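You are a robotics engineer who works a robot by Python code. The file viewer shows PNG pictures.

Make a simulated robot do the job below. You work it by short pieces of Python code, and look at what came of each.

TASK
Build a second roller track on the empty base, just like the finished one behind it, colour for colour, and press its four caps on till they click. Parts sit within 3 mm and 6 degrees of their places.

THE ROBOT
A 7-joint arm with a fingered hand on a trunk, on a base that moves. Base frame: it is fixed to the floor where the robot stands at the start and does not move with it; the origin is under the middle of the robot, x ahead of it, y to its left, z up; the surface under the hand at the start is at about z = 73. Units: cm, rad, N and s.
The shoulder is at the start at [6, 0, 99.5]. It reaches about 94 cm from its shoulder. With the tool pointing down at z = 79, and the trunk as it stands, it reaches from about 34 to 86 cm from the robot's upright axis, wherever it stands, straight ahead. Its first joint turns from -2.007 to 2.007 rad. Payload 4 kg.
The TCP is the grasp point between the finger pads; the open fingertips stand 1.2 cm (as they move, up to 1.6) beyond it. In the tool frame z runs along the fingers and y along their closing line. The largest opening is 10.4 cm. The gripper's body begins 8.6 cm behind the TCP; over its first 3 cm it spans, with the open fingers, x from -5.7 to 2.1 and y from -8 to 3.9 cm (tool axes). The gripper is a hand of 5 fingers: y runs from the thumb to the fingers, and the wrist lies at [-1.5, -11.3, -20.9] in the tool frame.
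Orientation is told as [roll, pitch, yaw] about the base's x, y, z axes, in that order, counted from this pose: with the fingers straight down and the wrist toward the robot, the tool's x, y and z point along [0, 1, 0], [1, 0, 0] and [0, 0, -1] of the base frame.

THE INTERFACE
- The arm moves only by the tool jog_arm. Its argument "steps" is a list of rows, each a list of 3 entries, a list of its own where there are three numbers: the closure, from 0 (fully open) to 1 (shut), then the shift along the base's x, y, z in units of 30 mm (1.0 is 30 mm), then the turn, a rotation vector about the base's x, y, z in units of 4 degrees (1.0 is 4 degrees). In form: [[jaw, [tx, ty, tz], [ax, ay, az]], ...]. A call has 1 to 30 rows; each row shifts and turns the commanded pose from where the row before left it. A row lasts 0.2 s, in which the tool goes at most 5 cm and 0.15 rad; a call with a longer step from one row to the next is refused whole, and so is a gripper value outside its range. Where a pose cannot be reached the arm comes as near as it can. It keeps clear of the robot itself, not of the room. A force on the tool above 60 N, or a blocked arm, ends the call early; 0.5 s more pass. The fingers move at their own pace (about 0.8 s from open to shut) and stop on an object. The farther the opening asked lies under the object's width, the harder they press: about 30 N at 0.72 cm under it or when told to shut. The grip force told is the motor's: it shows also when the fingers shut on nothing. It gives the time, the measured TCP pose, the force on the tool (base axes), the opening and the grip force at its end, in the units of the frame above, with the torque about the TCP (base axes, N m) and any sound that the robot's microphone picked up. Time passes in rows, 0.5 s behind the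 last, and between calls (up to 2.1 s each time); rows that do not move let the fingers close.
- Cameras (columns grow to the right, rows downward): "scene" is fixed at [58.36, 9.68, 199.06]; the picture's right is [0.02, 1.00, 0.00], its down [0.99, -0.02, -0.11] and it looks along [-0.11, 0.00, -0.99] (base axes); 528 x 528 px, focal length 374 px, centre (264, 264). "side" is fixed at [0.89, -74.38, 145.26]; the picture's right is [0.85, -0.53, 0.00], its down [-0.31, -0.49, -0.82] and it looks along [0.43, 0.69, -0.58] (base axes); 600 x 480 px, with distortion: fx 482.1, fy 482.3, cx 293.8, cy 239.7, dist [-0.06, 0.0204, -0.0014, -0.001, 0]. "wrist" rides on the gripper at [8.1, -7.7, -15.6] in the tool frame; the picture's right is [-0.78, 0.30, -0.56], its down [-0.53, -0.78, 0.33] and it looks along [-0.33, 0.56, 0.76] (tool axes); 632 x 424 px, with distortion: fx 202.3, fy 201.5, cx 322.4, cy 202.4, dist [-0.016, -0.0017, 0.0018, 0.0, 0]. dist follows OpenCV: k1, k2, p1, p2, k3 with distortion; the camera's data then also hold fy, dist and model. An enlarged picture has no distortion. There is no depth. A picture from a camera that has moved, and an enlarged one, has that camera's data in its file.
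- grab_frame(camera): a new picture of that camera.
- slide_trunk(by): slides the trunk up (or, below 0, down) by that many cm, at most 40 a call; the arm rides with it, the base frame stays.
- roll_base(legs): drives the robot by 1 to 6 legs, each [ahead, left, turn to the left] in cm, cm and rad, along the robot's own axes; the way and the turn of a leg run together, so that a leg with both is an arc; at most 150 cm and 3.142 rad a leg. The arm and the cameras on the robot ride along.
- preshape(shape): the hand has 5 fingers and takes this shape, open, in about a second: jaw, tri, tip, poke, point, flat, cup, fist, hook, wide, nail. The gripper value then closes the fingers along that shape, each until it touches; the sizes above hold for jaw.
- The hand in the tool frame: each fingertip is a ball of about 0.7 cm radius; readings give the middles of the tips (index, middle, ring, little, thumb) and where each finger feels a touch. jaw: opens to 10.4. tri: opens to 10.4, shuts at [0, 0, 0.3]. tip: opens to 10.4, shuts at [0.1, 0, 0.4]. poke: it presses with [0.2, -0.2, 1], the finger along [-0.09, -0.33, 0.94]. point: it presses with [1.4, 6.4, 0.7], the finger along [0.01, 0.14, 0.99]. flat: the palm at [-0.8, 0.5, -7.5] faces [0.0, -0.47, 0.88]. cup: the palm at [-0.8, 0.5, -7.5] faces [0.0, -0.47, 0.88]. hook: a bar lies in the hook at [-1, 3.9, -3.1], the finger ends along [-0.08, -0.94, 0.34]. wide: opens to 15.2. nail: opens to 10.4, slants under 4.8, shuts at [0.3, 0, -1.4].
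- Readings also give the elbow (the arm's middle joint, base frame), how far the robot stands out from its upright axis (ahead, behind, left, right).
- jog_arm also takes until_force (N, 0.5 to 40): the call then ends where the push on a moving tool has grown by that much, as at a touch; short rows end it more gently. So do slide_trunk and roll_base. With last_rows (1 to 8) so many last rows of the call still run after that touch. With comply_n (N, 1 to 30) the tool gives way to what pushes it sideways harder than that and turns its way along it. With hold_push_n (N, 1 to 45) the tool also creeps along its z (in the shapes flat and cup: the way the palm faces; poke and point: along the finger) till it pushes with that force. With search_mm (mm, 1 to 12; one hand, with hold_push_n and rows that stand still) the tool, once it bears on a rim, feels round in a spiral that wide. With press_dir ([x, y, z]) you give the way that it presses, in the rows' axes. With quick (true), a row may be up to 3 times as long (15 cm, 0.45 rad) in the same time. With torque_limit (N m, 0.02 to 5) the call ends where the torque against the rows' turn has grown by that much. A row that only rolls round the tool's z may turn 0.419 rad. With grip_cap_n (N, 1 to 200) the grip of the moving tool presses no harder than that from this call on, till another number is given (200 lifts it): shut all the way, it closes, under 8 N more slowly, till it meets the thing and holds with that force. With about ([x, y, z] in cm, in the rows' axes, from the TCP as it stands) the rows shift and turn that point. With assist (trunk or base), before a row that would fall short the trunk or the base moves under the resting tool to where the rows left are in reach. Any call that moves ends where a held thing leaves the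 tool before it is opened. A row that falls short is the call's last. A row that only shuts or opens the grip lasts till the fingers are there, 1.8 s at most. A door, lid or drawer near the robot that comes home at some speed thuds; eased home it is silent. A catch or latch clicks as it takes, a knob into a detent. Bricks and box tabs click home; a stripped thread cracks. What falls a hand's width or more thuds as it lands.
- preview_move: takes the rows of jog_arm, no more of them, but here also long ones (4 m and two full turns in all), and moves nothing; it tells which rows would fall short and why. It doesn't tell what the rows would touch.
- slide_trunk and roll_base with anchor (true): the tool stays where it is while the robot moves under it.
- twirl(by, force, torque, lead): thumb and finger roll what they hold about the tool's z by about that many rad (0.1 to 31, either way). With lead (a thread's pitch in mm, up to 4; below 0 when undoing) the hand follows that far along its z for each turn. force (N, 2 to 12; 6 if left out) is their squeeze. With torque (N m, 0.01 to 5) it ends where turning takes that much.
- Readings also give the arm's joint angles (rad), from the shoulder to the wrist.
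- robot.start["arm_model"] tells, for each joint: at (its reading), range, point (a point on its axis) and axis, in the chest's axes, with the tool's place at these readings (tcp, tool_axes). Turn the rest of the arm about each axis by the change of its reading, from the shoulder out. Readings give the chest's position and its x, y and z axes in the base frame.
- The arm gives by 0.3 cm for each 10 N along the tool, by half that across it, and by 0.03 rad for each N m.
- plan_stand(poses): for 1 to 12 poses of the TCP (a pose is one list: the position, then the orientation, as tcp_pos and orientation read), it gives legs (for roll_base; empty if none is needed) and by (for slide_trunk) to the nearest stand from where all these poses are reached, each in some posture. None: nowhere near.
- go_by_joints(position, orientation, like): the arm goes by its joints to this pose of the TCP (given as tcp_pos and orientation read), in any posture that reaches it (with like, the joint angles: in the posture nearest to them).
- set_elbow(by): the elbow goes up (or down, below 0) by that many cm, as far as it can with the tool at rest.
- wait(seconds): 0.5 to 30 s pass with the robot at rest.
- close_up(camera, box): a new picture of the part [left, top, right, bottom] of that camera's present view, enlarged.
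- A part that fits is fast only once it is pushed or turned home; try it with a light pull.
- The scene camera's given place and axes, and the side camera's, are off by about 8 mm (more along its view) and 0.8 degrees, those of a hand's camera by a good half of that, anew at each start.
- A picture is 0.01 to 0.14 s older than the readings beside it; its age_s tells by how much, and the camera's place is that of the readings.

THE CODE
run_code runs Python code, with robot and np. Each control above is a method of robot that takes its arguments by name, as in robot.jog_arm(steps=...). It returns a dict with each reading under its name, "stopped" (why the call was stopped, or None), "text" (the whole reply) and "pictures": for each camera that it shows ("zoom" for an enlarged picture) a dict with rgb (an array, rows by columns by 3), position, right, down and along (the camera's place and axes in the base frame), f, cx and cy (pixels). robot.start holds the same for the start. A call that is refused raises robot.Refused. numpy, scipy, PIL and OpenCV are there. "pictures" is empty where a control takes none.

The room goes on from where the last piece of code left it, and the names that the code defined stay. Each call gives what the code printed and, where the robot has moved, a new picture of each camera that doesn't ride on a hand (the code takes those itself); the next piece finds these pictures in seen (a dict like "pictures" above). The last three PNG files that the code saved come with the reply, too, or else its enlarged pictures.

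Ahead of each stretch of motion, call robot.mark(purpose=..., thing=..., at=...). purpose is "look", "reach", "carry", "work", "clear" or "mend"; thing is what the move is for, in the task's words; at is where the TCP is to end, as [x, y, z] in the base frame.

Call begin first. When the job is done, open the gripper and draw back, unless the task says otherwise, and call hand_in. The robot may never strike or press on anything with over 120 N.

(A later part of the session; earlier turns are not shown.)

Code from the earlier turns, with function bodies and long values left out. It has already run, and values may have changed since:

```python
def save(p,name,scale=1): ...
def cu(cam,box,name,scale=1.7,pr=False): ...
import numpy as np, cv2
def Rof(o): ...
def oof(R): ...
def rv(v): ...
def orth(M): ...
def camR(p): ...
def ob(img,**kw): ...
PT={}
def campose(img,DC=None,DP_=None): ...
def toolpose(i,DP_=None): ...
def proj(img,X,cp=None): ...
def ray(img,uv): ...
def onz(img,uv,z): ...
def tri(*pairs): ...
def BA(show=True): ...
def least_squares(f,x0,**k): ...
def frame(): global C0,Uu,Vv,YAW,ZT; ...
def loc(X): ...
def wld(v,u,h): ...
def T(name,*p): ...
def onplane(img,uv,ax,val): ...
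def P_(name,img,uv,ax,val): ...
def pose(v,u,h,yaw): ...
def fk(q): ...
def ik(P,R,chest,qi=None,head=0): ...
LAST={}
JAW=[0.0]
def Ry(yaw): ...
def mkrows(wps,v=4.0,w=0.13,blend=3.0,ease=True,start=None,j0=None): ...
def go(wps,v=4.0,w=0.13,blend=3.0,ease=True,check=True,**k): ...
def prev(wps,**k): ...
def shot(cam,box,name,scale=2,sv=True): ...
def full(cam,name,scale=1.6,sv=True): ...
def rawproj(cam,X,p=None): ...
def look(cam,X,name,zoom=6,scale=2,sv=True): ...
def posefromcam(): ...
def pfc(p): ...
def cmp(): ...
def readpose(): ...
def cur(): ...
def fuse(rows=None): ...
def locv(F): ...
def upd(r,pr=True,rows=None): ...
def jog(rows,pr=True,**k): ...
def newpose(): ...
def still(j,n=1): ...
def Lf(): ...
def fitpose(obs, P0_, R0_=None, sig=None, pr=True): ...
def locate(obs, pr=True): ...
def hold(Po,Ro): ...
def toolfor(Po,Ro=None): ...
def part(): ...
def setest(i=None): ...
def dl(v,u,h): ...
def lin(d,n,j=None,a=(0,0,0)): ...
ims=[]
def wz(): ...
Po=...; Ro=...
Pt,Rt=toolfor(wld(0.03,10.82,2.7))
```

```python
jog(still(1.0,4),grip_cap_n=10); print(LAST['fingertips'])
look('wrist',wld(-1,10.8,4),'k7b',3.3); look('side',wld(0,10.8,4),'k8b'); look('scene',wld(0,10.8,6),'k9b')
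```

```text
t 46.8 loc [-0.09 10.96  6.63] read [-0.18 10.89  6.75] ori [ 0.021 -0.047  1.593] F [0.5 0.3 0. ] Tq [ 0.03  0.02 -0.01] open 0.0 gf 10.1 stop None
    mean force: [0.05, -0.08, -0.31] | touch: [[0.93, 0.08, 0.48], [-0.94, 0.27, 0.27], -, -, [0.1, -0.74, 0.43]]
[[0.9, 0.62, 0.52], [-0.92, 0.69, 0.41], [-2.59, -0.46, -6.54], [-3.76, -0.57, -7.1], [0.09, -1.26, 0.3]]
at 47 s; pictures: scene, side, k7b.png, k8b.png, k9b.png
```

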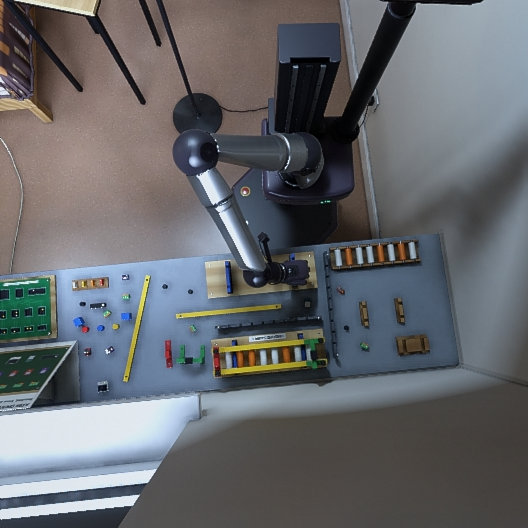

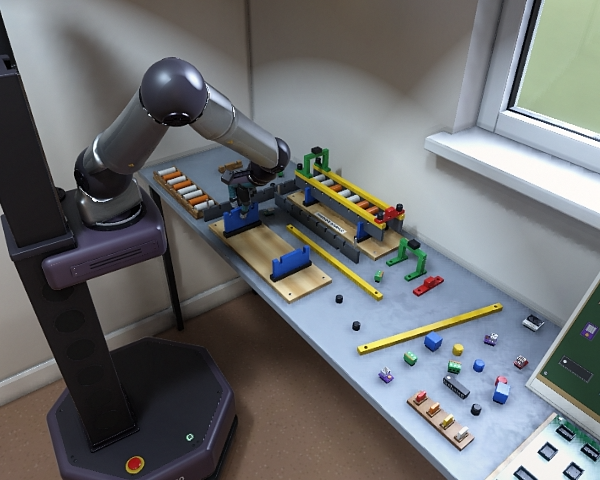

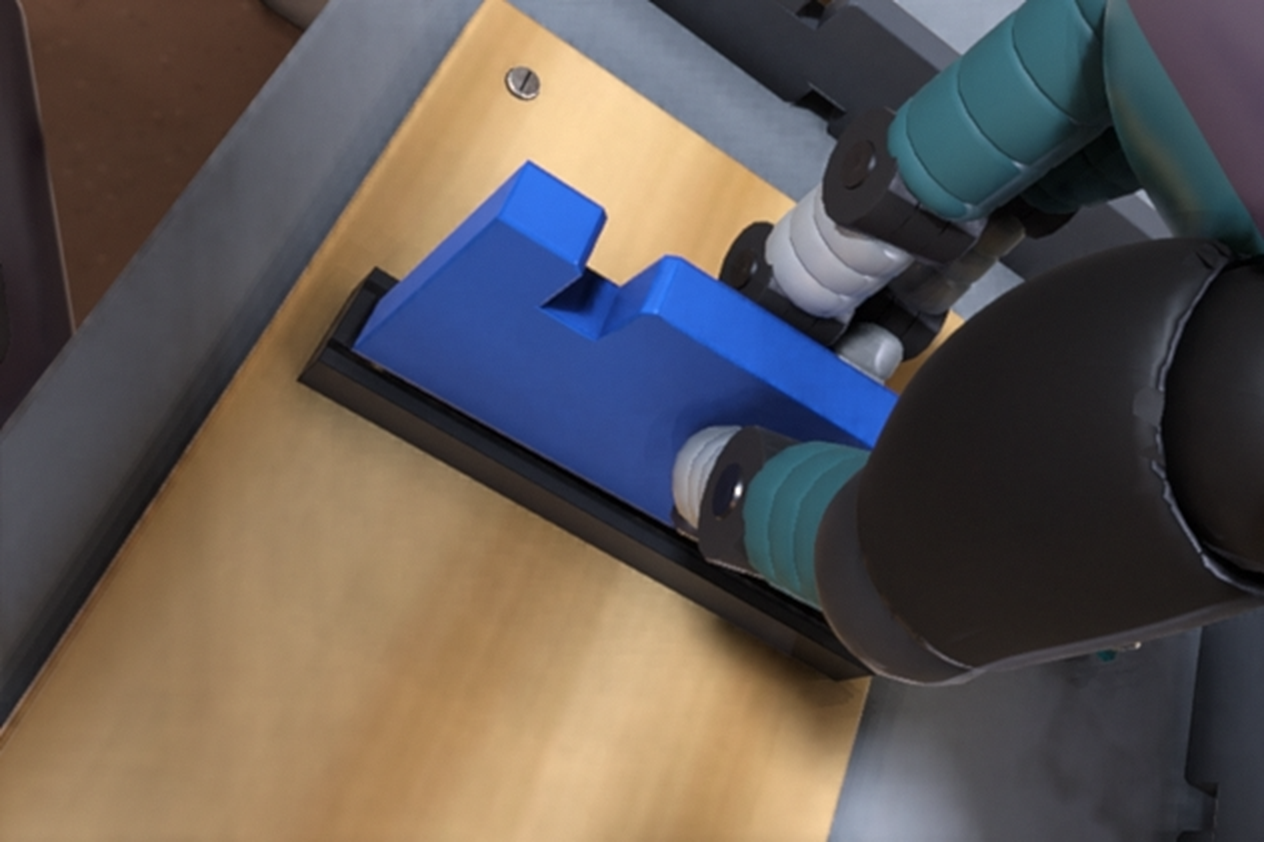

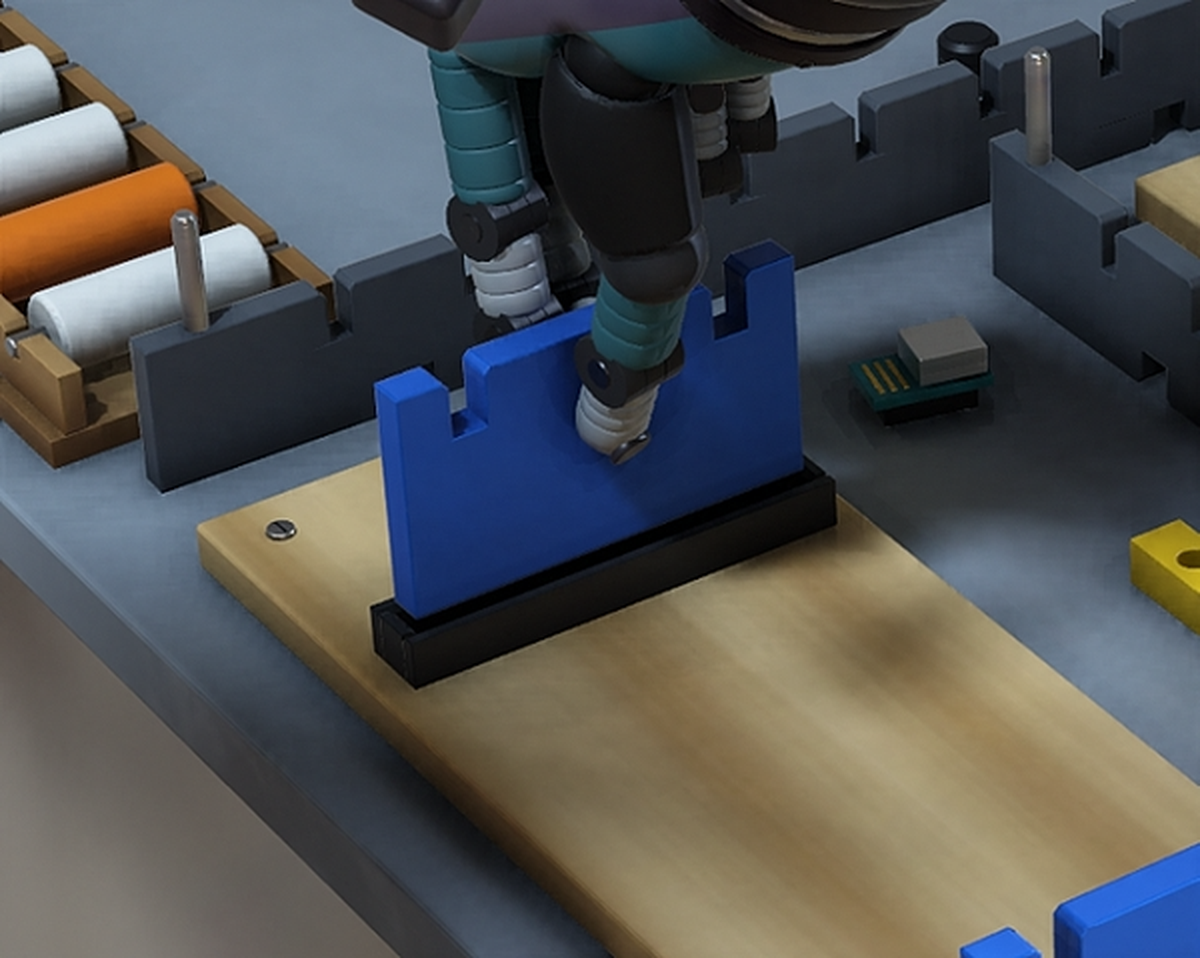

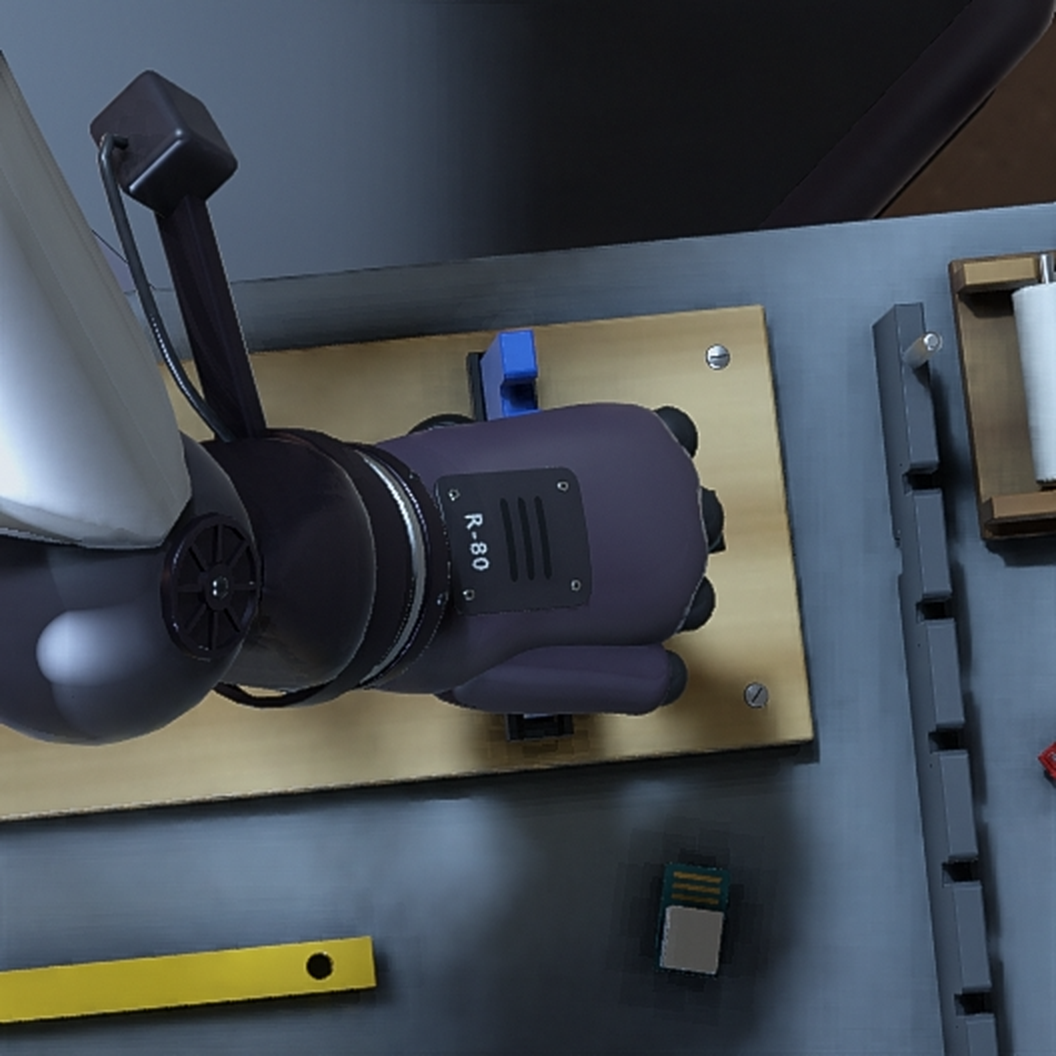

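```python
locate([('k7b','b_nl',(522,82)),('k7b','kLa',(297,380)),('k7b','kLb',(836,681)),('k9b','T1',(468,595)),('k9b','T2',(453,494)),('k9b','T3',(575,585)),('k9b','T4',(563,485))])
Po,Ro=fitpose([('k7b',(-5,-.45,5.4),(498,218)),('k7b',(-5,.45,5.4),(528,160)),('k7b',(-5,-.45,0),(351,347)),
 ('k8b',(-5,-.45,5.4),(396,404)),('k8b',(-5,.45,5.4),(374,383)),('k8b',(-5,-.45,0),(417,619)),('k8b',(-5,.45,0),(394,598)),('k8b',(5,-.45,5.4),(793,255)),('k8b',(5,.45,5.4),(770,239)),('k8b',(5,-.45,0),(803,469)),
 ('k9b',(-5,-.45,5.4),(501,333)),('k9b',(-5,.45,5.4),(533,331))],wld(0,10.8,2.8))
hold(Po,Ro)
Pa,Ra=toolfor(wld(0.03,10.82,2.5)); Pb=Pa+[0,0,-1.55]
print(locv(Pa-cur()[0]).round(2))
```

```text
hand [-0.12 11.04  6.61] moved [-0.03  0.08 -0.02] [ 0.0007 -0.0004 -0.0005] res [ 1.  1.  1. -0. -2. -1.  1.  0.  0.  0.  1.  0. -1.  1.]
part at [-0.12 10.73  2.72] tilt deg (about v,u,z) [-1.05  0.72  1.32] sd [0.03 0.05 0.04] [0.42 0.26 0.34]
  res [ 0. -2. -0. -1.  2.  1.  1. -2.  1.  1. -1. -1.  1.  2. -0.  2. -0.  2. -1. -1. -2.  1. -1. -1.]
in tool [-0.07 -0.49  3.87]
[ 0.11  0.02 -0.21]
at 47 s; pictures: none, as the robot has not moved
```

```python
rows=mkrows([(Pa,Ra)],v=0.15,w=0.015,ease=False)+mkrows([(Pb,Ra)],v=0.2,ease=False,start=(Pa,Ra))
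jog(rows,until_force=6); print(len(rows),loc(part()[0]),LAST['fingertips'])
look('wrist',wld(-1,10.8,3),'k7c',3.3); look('side',wld(0,10.8,4),'k8c')
```

```text
t 48.7 loc [ 0.08 10.94  6.24] read [ 0.07 10.93  6.29] ori [ 0.004 -0.063  1.574] F [-0.1  0.3  0.3] Tq [ 0.01 -0.01  0.03] open 0.0 gf 9.7 stop stopped in row 7: the force on the tool changed by as much as was asked; the commanded pose now lies on the row's line, as far along as the tool got
    touch: [[0.85, 0.13, 0.56], [-0.8, 0.19, 0.38], -, -, [0.13, -0.73, 0.38]] | stopped in row 7: the force on the tool changed by as much as was asked; the commanded pose now lies on the row's line, as far along as the tool got
11 [ 0.13661013 10.69721625  2.34769969] [[0.87, 0.48, 0.51], [-0.81, 0.72, 0.43], [-2.59, -0.46, -6.54], [-3.76, -0.57, -7.1], [0.06, -1.22, 0.28]]
at 49 s; pictures: scene, side, k7c.png, k8c.png
```

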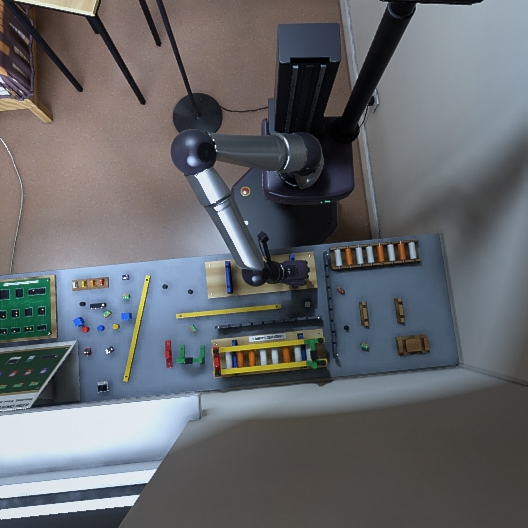

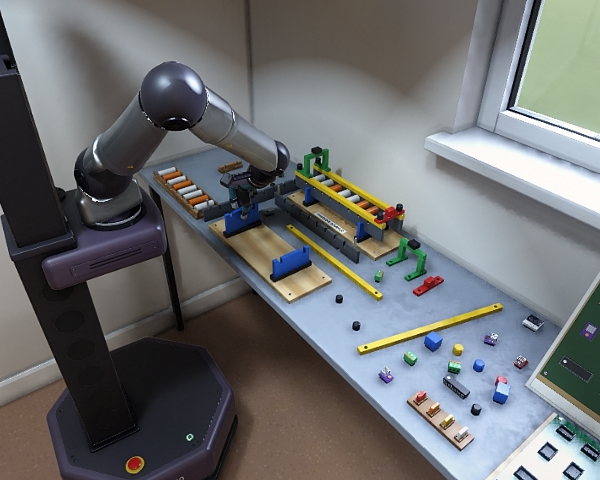

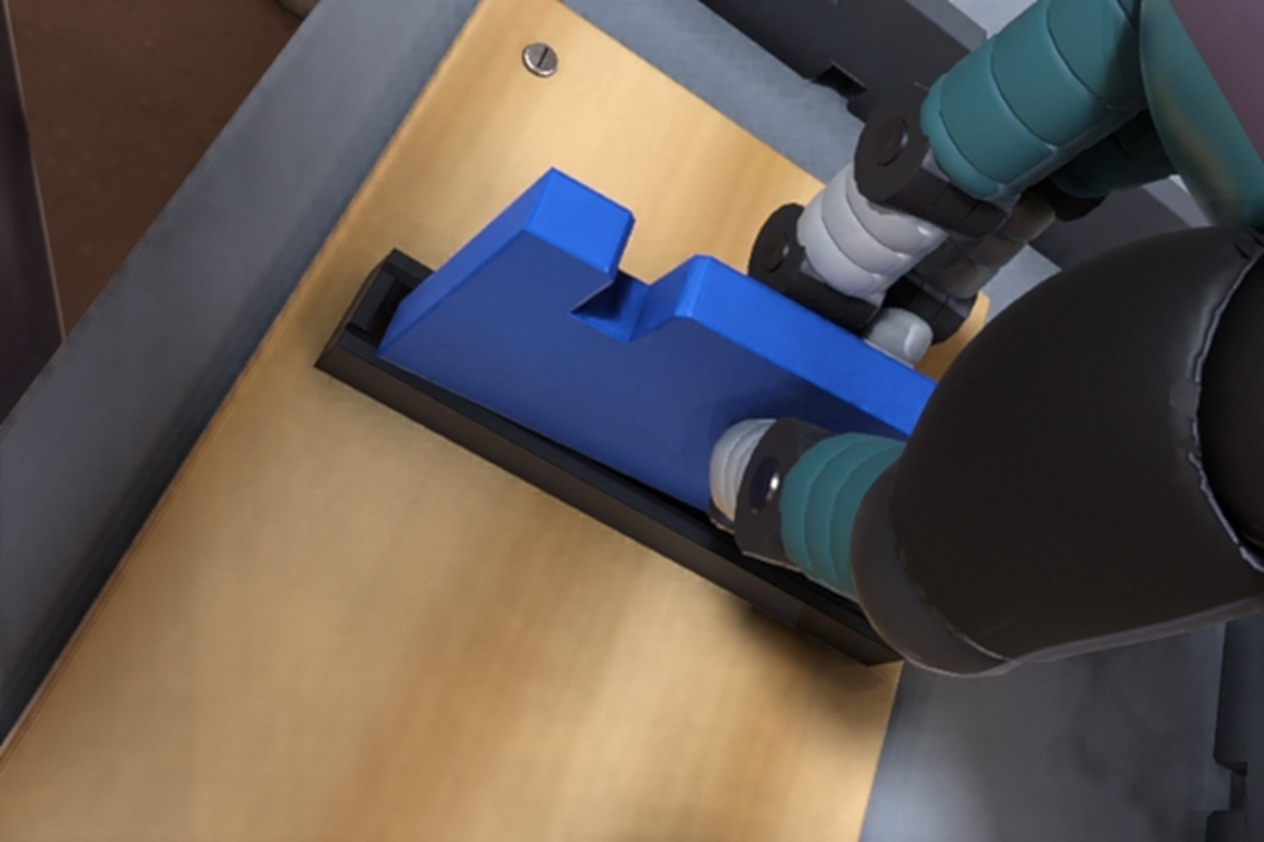

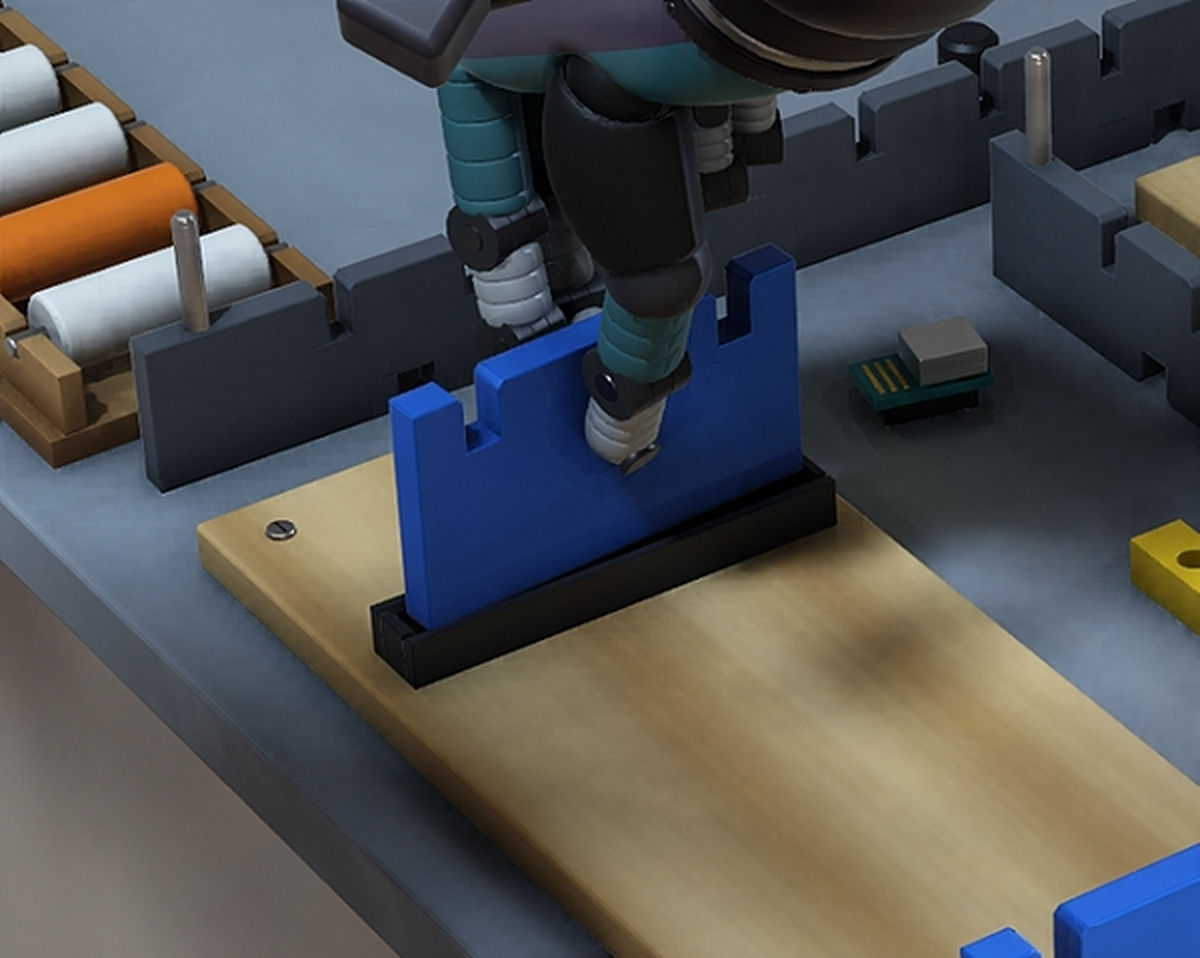

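```python
locate([('k7c','b_nl',(540,59)),('k7c','kLa',(314,365)),('k7c','kLb',(868,666))])
Po,Ro=fitpose([('k7c',(-5,-.45,5.4),(526,229)),('k7c',(-5,.45,5.4),(553,167)),('k7c',(-5,-.45,0),(377,353)),
 ('k8c',(-5,-.45,5.4),(413,418)),('k8c',(-5,.45,5.4),(389,399)),('k8c',(-5,-.45,0),(429,631)),('k8c',(-5,.45,0),(407,613)),('k8c',(5,-.45,5.4),(795,258)),('k8c',(5,.45,5.4),(771,242)),('k8c',(5,-.45,0),(803,469))],wld(0,10.8,2.4))
hold(Po,Ro)
for m in [(-5,-.45,0),(-5,.45,0),(5,-.45,0),(5,.45,0)]: print(loc(Po+Ro@m).round(2))
```

```text
hand [ 0.07 11.08  6.24] moved [-0.01  0.13 -0.  ] [0.0003 0.0002 0.0001] res [ 1. -0.  0.  0. -1. -1.]
part at [ 0.09 10.85  2.43] tilt deg (about v,u,z) [0.41 0.35 4.12] sd [0.03 0.05 0.04] [0.4  0.25 0.32]
  res [ 0. -1. -1. -0.  0.  1.  0. -0.  0.  1.  2. -1.  0. -2.  0.  2. -1.  2. -1. -2.]
in tool [-0.04 -0.47  3.8 ]
[-4.86 10.04  2.45]
[-4.93 10.94  2.46]
[ 5.11 10.76  2.39]
[ 5.05 11.66  2.4 ]
at 49 s; pictures: none, as the robot has not moved
```

```python
Pa,Ra=toolfor(wld(0.04,10.82,2.52),rv([0,0,np.radians(-0.3)])@Lf()); Pb=Pa+[0,0,-1.55]
P,R=cur()
rows=lin([0,0,0.12],1)+mkrows([(Pa,Ra)],v=0.15,w=0.02,ease=False,start=(P+[0,0,0.12],R))+mkrows([(Pb,Ra)],v=0.2,ease=False,start=(Pa,Ra))
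jog(rows,until_force=6); print(len(rows),loc(part()[0]),LAST['fingertips'])
look('wrist',wld(-1,10.8,3),'k7d',3.3); look('side',wld(0,10.8,4),'k8d')
```

```text
t 51.6 loc [ 0.17 10.92  5.8 ] read [ 0.18 10.87  5.84] ori [ 0.005 -0.064  1.495] F [ 4.6 -0.9  2.5] Tq [ 0.01  0.04 -0.06] open 0.0 gf 9.9 stop stopped in row 12: the force on the tool changed by as much as was asked; the commanded pose now lies on the row's line, as far along as the tool got
    touch: [[0.86, 0.15, 0.51], [-0.87, 0.22, 0.37], -, -, [0.04, -0.76, 0.43]] | stopped in row 12: the force on the tool changed by as much as was asked; the commanded pose now lies on the row's line, as far along as the tool got
13 [ 0.1688454  10.69447819  1.98561546] [[1.06, 0.51, 0.49], [-0.81, 0.72, 0.43], [-2.59, -0.46, -6.54], [-3.76, -0.57, -7.1], [-0.04, -1.14, 0.3]]
at 52 s; pictures: scene, side, k7d.png, k8d.png
```

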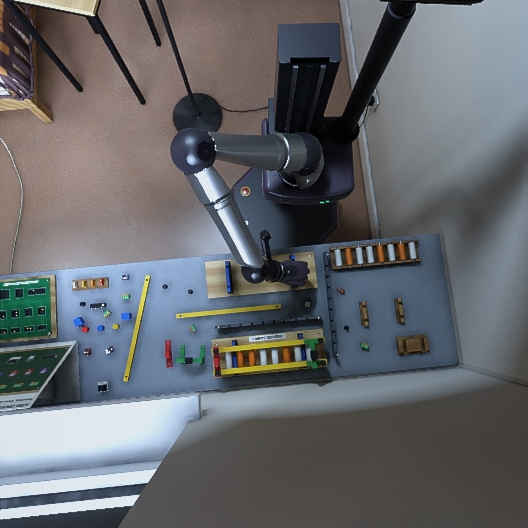

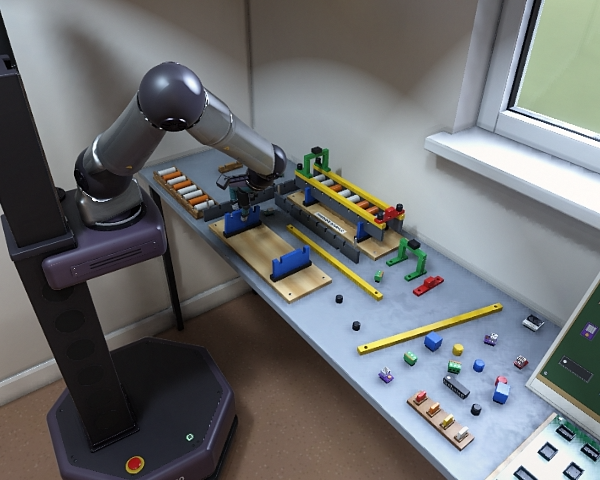

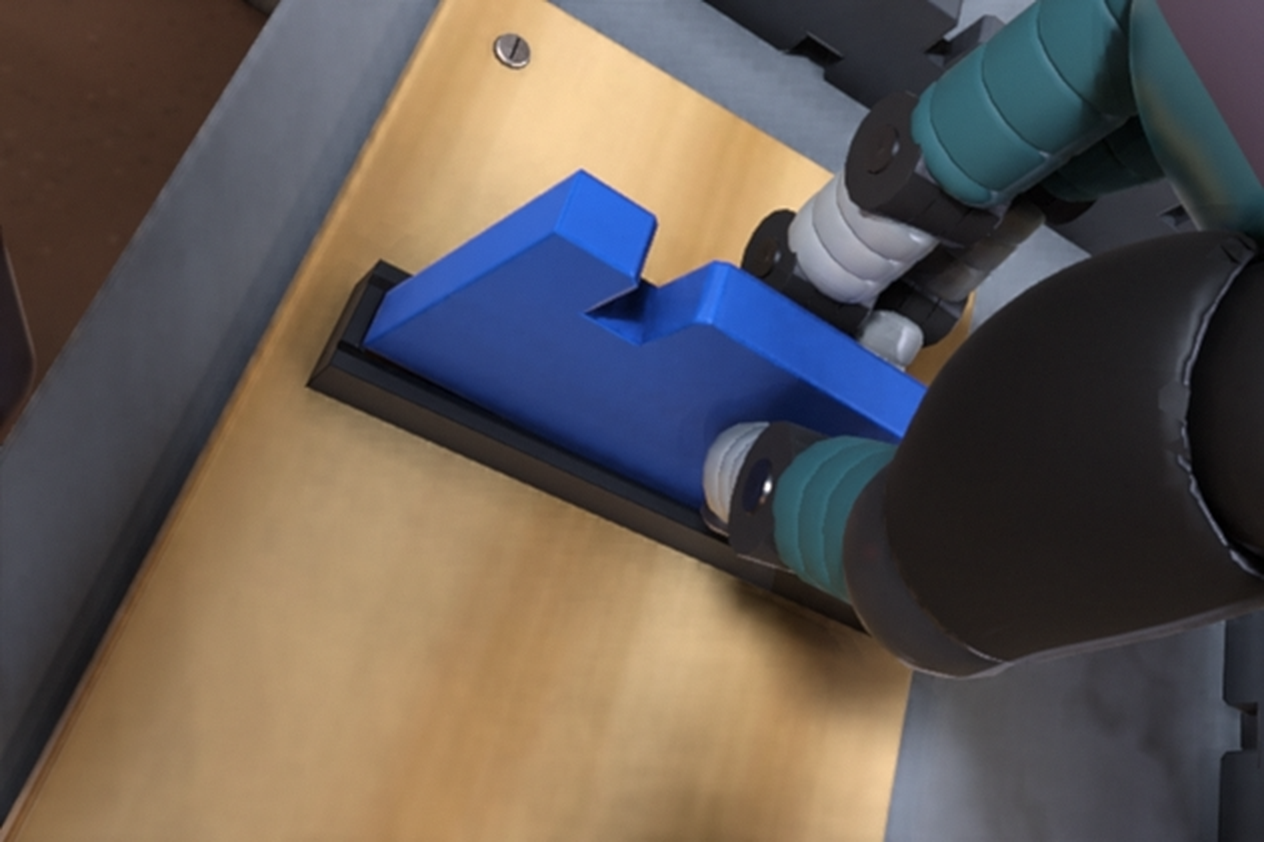

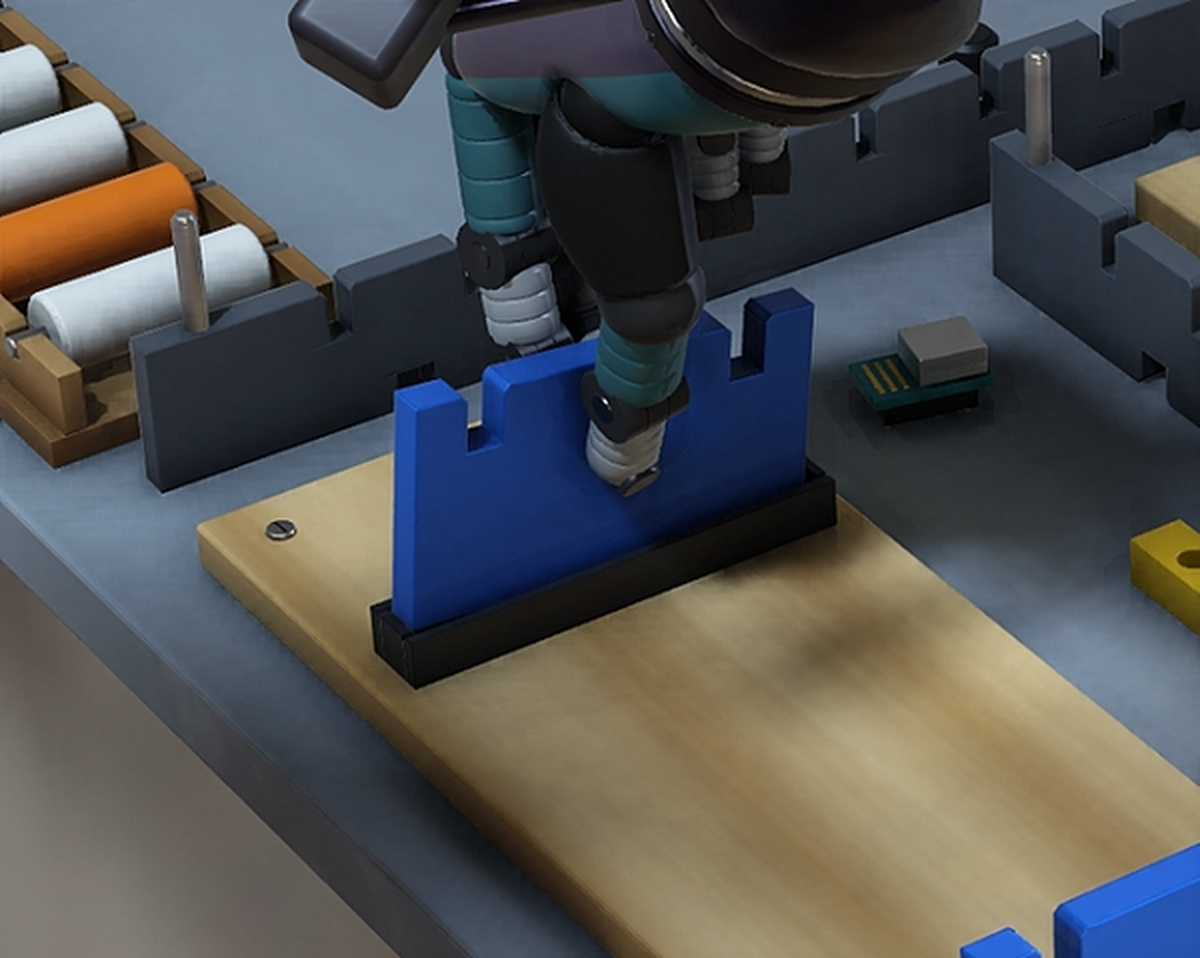

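```python
locate([('k7d','b_nl',(512,50)),('k7d','kLa',(305,385))])
Po,Ro=fitpose([('k7d',(-5,-.45,5.4),(554,232)),('k7d',(-5,.45,5.4),(582,169)),('k7d',(-5,-.45,0),(362,345)),
 ('k8d',(-5,-.45,5.4),(415,410)),('k8d',(-5,.45,5.4),(394,391)),('k8d',(-5,-.45,0),(414,631)),('k8d',(5,-.45,5.4),(814,305)),('k8d',(5,.45,5.4),(792,288))],wld(0,10.8,2.0))
for m in [(-5,-.45,0),(-5,.45,0),(5,-.45,0),(5,.45,0)]: print(loc(Po+Ro@m).round(2))
jog(lin(dl(0.45,0.0,0.12),3)+still(1.0,1)+lin(dl(-0.02,0,-0.42),3)+lin(dl(-0.36,0,-0.42),4)+lin(dl(0,0,-0.2),2),until_force=9)
look('wrist',wld(-1,10.8,3),'k7e',3.3); look('side',wld(0,10.8,4),'k8e')
```

```text
hand [ 0.16 11.03  5.8 ] moved [-0.01  0.11 -0.  ] [-0.      0.     -0.0001] res [-1.  1.  1. -1.]
part at [-0.13 10.83  1.83] tilt deg (about v,u,z) [-0.49  6.17  0.42] sd [0.03 0.06 0.05] [0.47 0.3  0.42]
  res [ 1. -2. -3. -0.  1.  0.  2. -1.  2.  0.  0. -1.  0.  0. -0.  1.]
[-5.1  10.35  2.37]
[-5.1  11.25  2.36]
[ 4.85 10.42  1.3 ]
[ 4.84 11.32  1.29]
t 54.4 loc [ 0.19 11.02  4.94] read [ 0.13 10.95  5.08] ori [ 0.002 -0.06   1.496] F [-0.6  0.9  6.5] Tq [0.   0.01 0.  ] open 0.0 gf 10.6 stop None
    touch: [[1.04, 0.11, 0.51], [-0.76, 0.25, 0.37], -, -, [0.26, -0.61, 0.47]]
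at 54 s; pictures: scene, side, k7e.png, k8e.png
```

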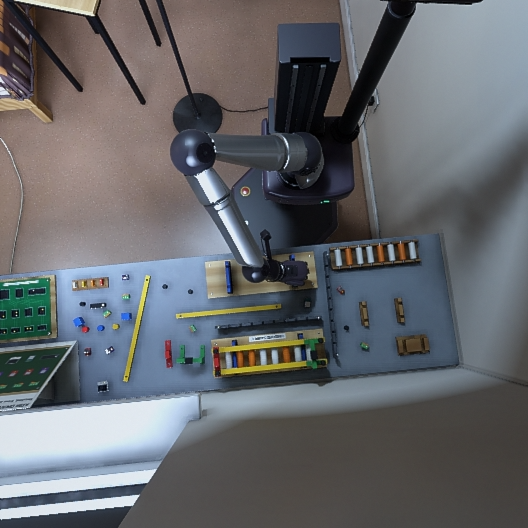

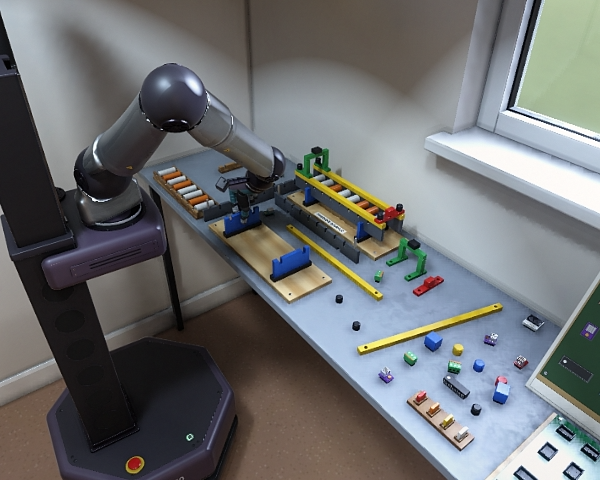

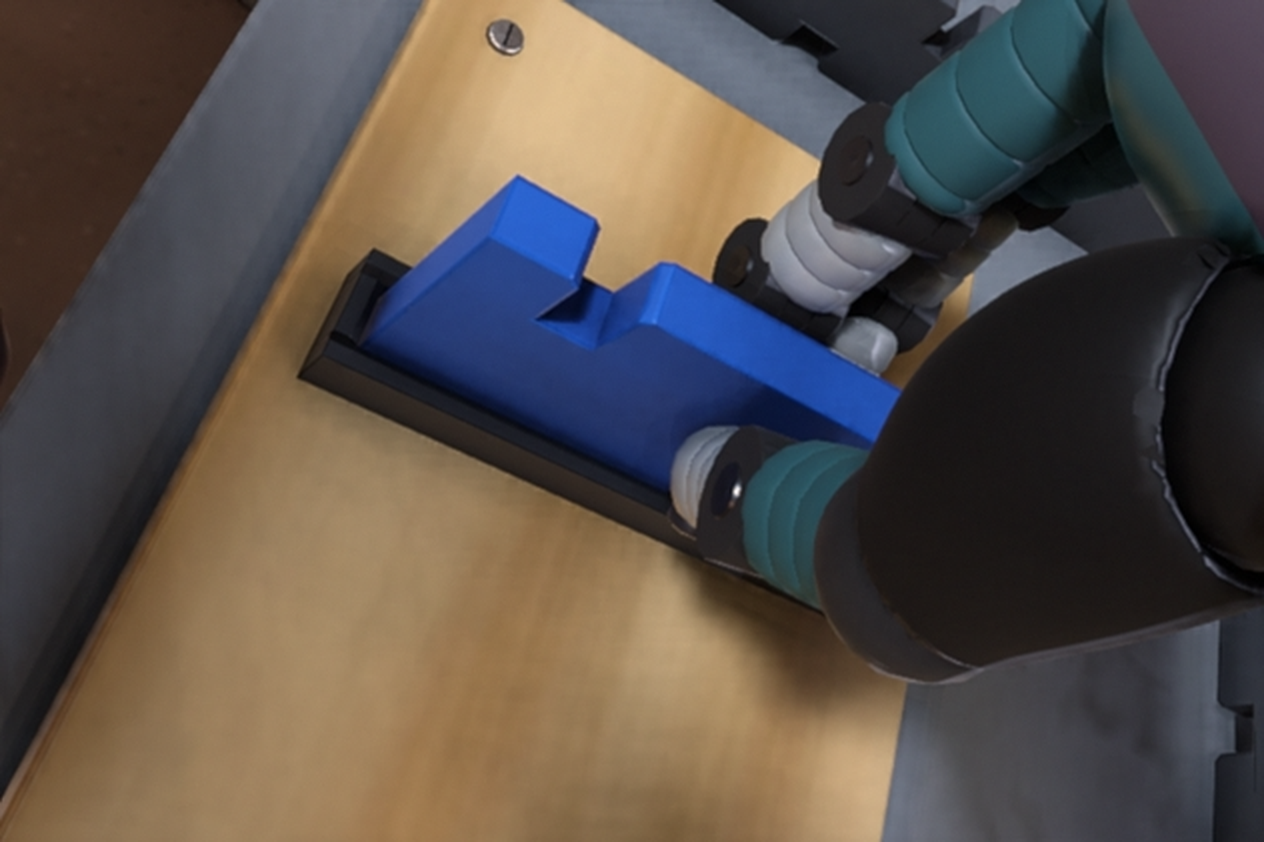

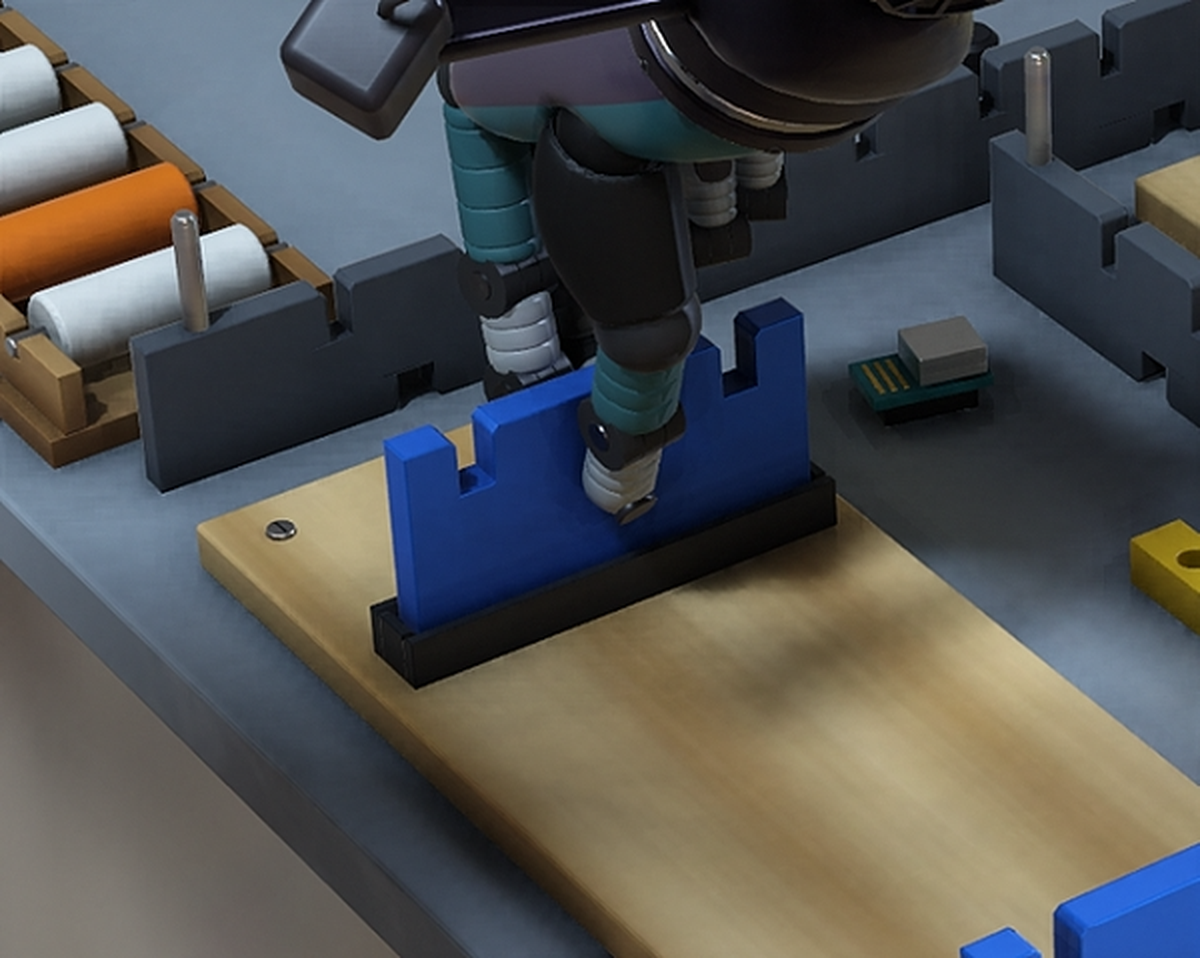

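```python
robot.mark(purpose='clear',thing='second blue support',at=wld(0.1,11,10).tolist())
r=upd(robot.preshape(shape='jaw')); JAW[0]=0.0
print(loc(PT['rA_l']).round(2),loc(PT['rA_r']).round(2))
cA=(loc(PT['rA_l'])+loc(PT['rA_r']))/2
g=wld(cA[0]+0.2,cA[1],2.5)
P,R=cur()
wps=[(P+[0,0,6],None,0.1),(wld(cA[0]-0.3,cA[1],11),Ry(YAW),0.75),(wld(cA[0]+0.1,cA[1],6.0),Ry(YAW),0.75)]
r=prev(wps,blend=[2,2.5])
X,e=tri(('g2',(445,474)),('g4',(1005,110))); tp=toolpose(2); print('index PIP',(tp[1].T@(X-tp[0])).round(2),e)
X=onz('i3',(686,510),toolpose(5)[0][2]+4.5); tp=toolpose(5); print('middle PIP outer',(tp[1].T@(X-tp[0])).round(2))
```

```text
t 55.3 loc [ 0.63 10.02  5.82] read [ 0.53 10.07  5.83] ori [-0.03  -0.061  1.473] F [  7.4 -21.7  29.1] Tq [ 0.39 -0.54 -0.51] open 9.69 gf 0.1 stop None
    touch: [-, -, [-2.21, 0.98, -0.73], -, -]
[15.87 16.83  6.67] [ 15.87 -15.16   6.67]
16 rows
every row is in reach
fingertips at the last pose, as now bent (base frame): [[67.2, 14.2, 77.6], [67.4, 12.6, 77.5], [62.5, 10.5, 78.9], [67.5, 9.3, 79.7], [55.6, 12.5, 77.8]]
index PIP [ 1.67  3.84 -3.52] [0.065, 0.065]
middle PIP outer [-1.37  4.49 -4.5 ]
at 57 s; pictures: scene, side
```

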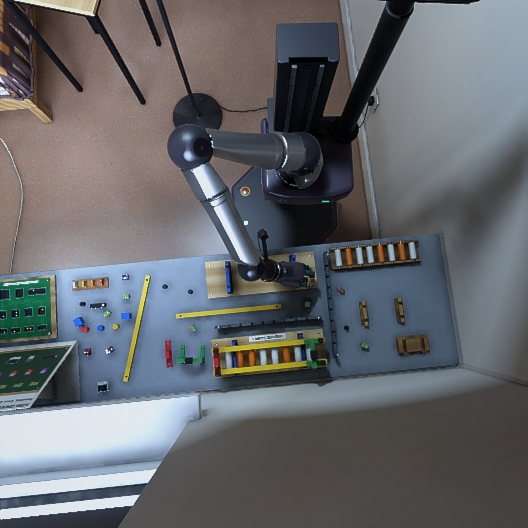

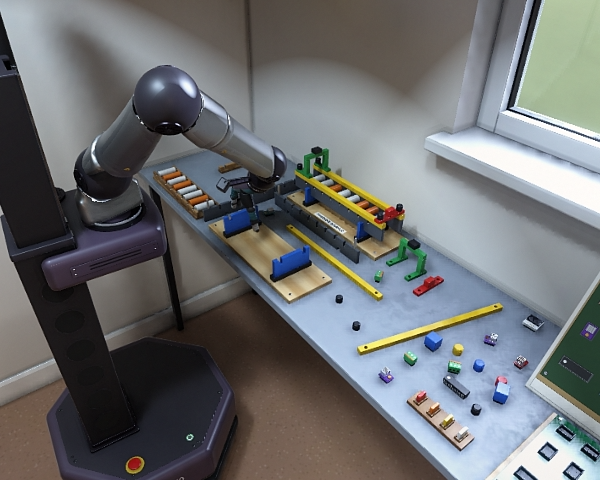

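```python
print(LAST['fingertips']); print(loc(posefromcam()[0]))
look('wrist',wld(0,10.8,5),'n1',3.3); look('side',wld(0,10.8,5),'n2')
```

```text
[[0.72, 5.45, 0.38], [-0.96, 5.73, 0.48], [-2.54, 0.63, -1.18], [-4.28, 4.43, -1.44], [0.01, -5.74, 0.19]]
[0.73700835 9.99157702 5.80058505]
at 62 s; pictures: n1.png, n2.png
```

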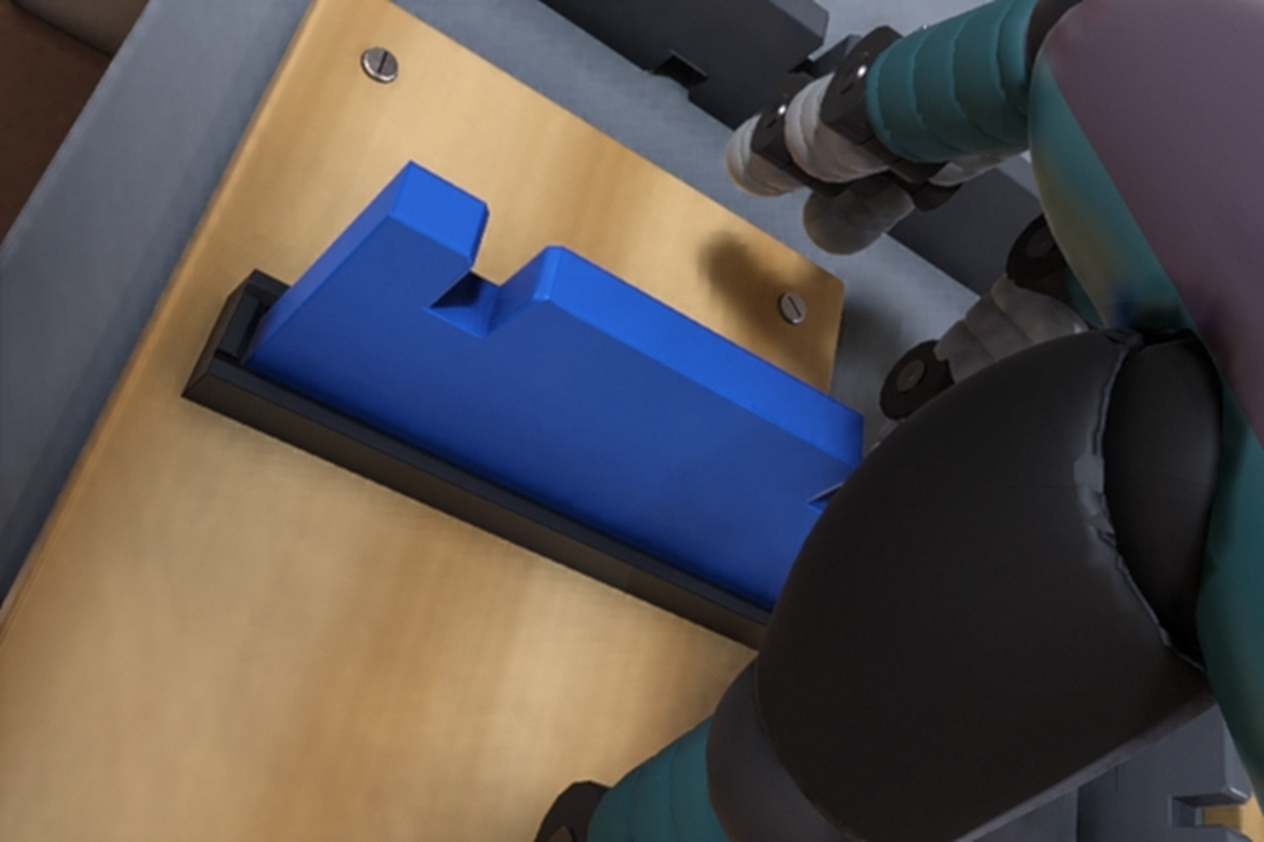

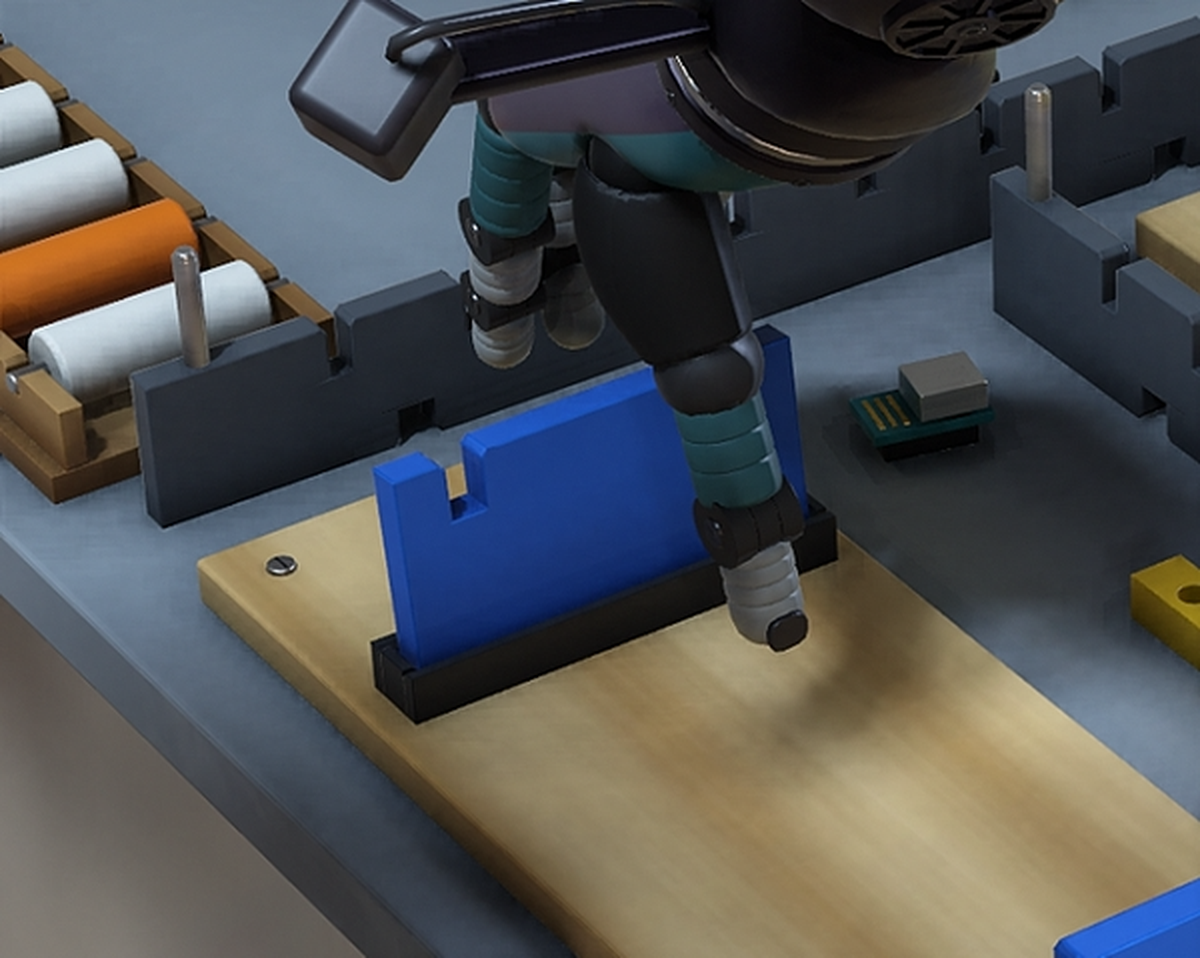

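```python
robot.mark(purpose='mend',thing='second blue support',at=wld(0.1,11,10).tolist())
r=robot.jog_arm(steps=lin([0,0,0.8],1)+lin([0,0,1.2],1)+lin([0,0,3.2],2)); upd(r); print(LAST['fingertips'])
look('side',wld(0,10.8,5),'n3'); look('scene',wld(0,0,5),'n4',4)
```

```text
t 64.0 loc [ 0.05 10.91 10.04] read [ 0.07 11.   10.07] ori [ 0.001 -0.057  1.497] F [-0.9 -0.9  0.5] Tq [-0.01 -0.01 -0.02] open 9.61 gf 0.1 stop None
[[0.6, 5.84, 0.25], [-1.12, 5.91, 0.37], [-2.76, 6.0, 0.01], [-4.3, 5.72, -1.91], [0.01, -5.89, 0.07]]
at 68 s; pictures: scene, side, n3.png, n4.png
```

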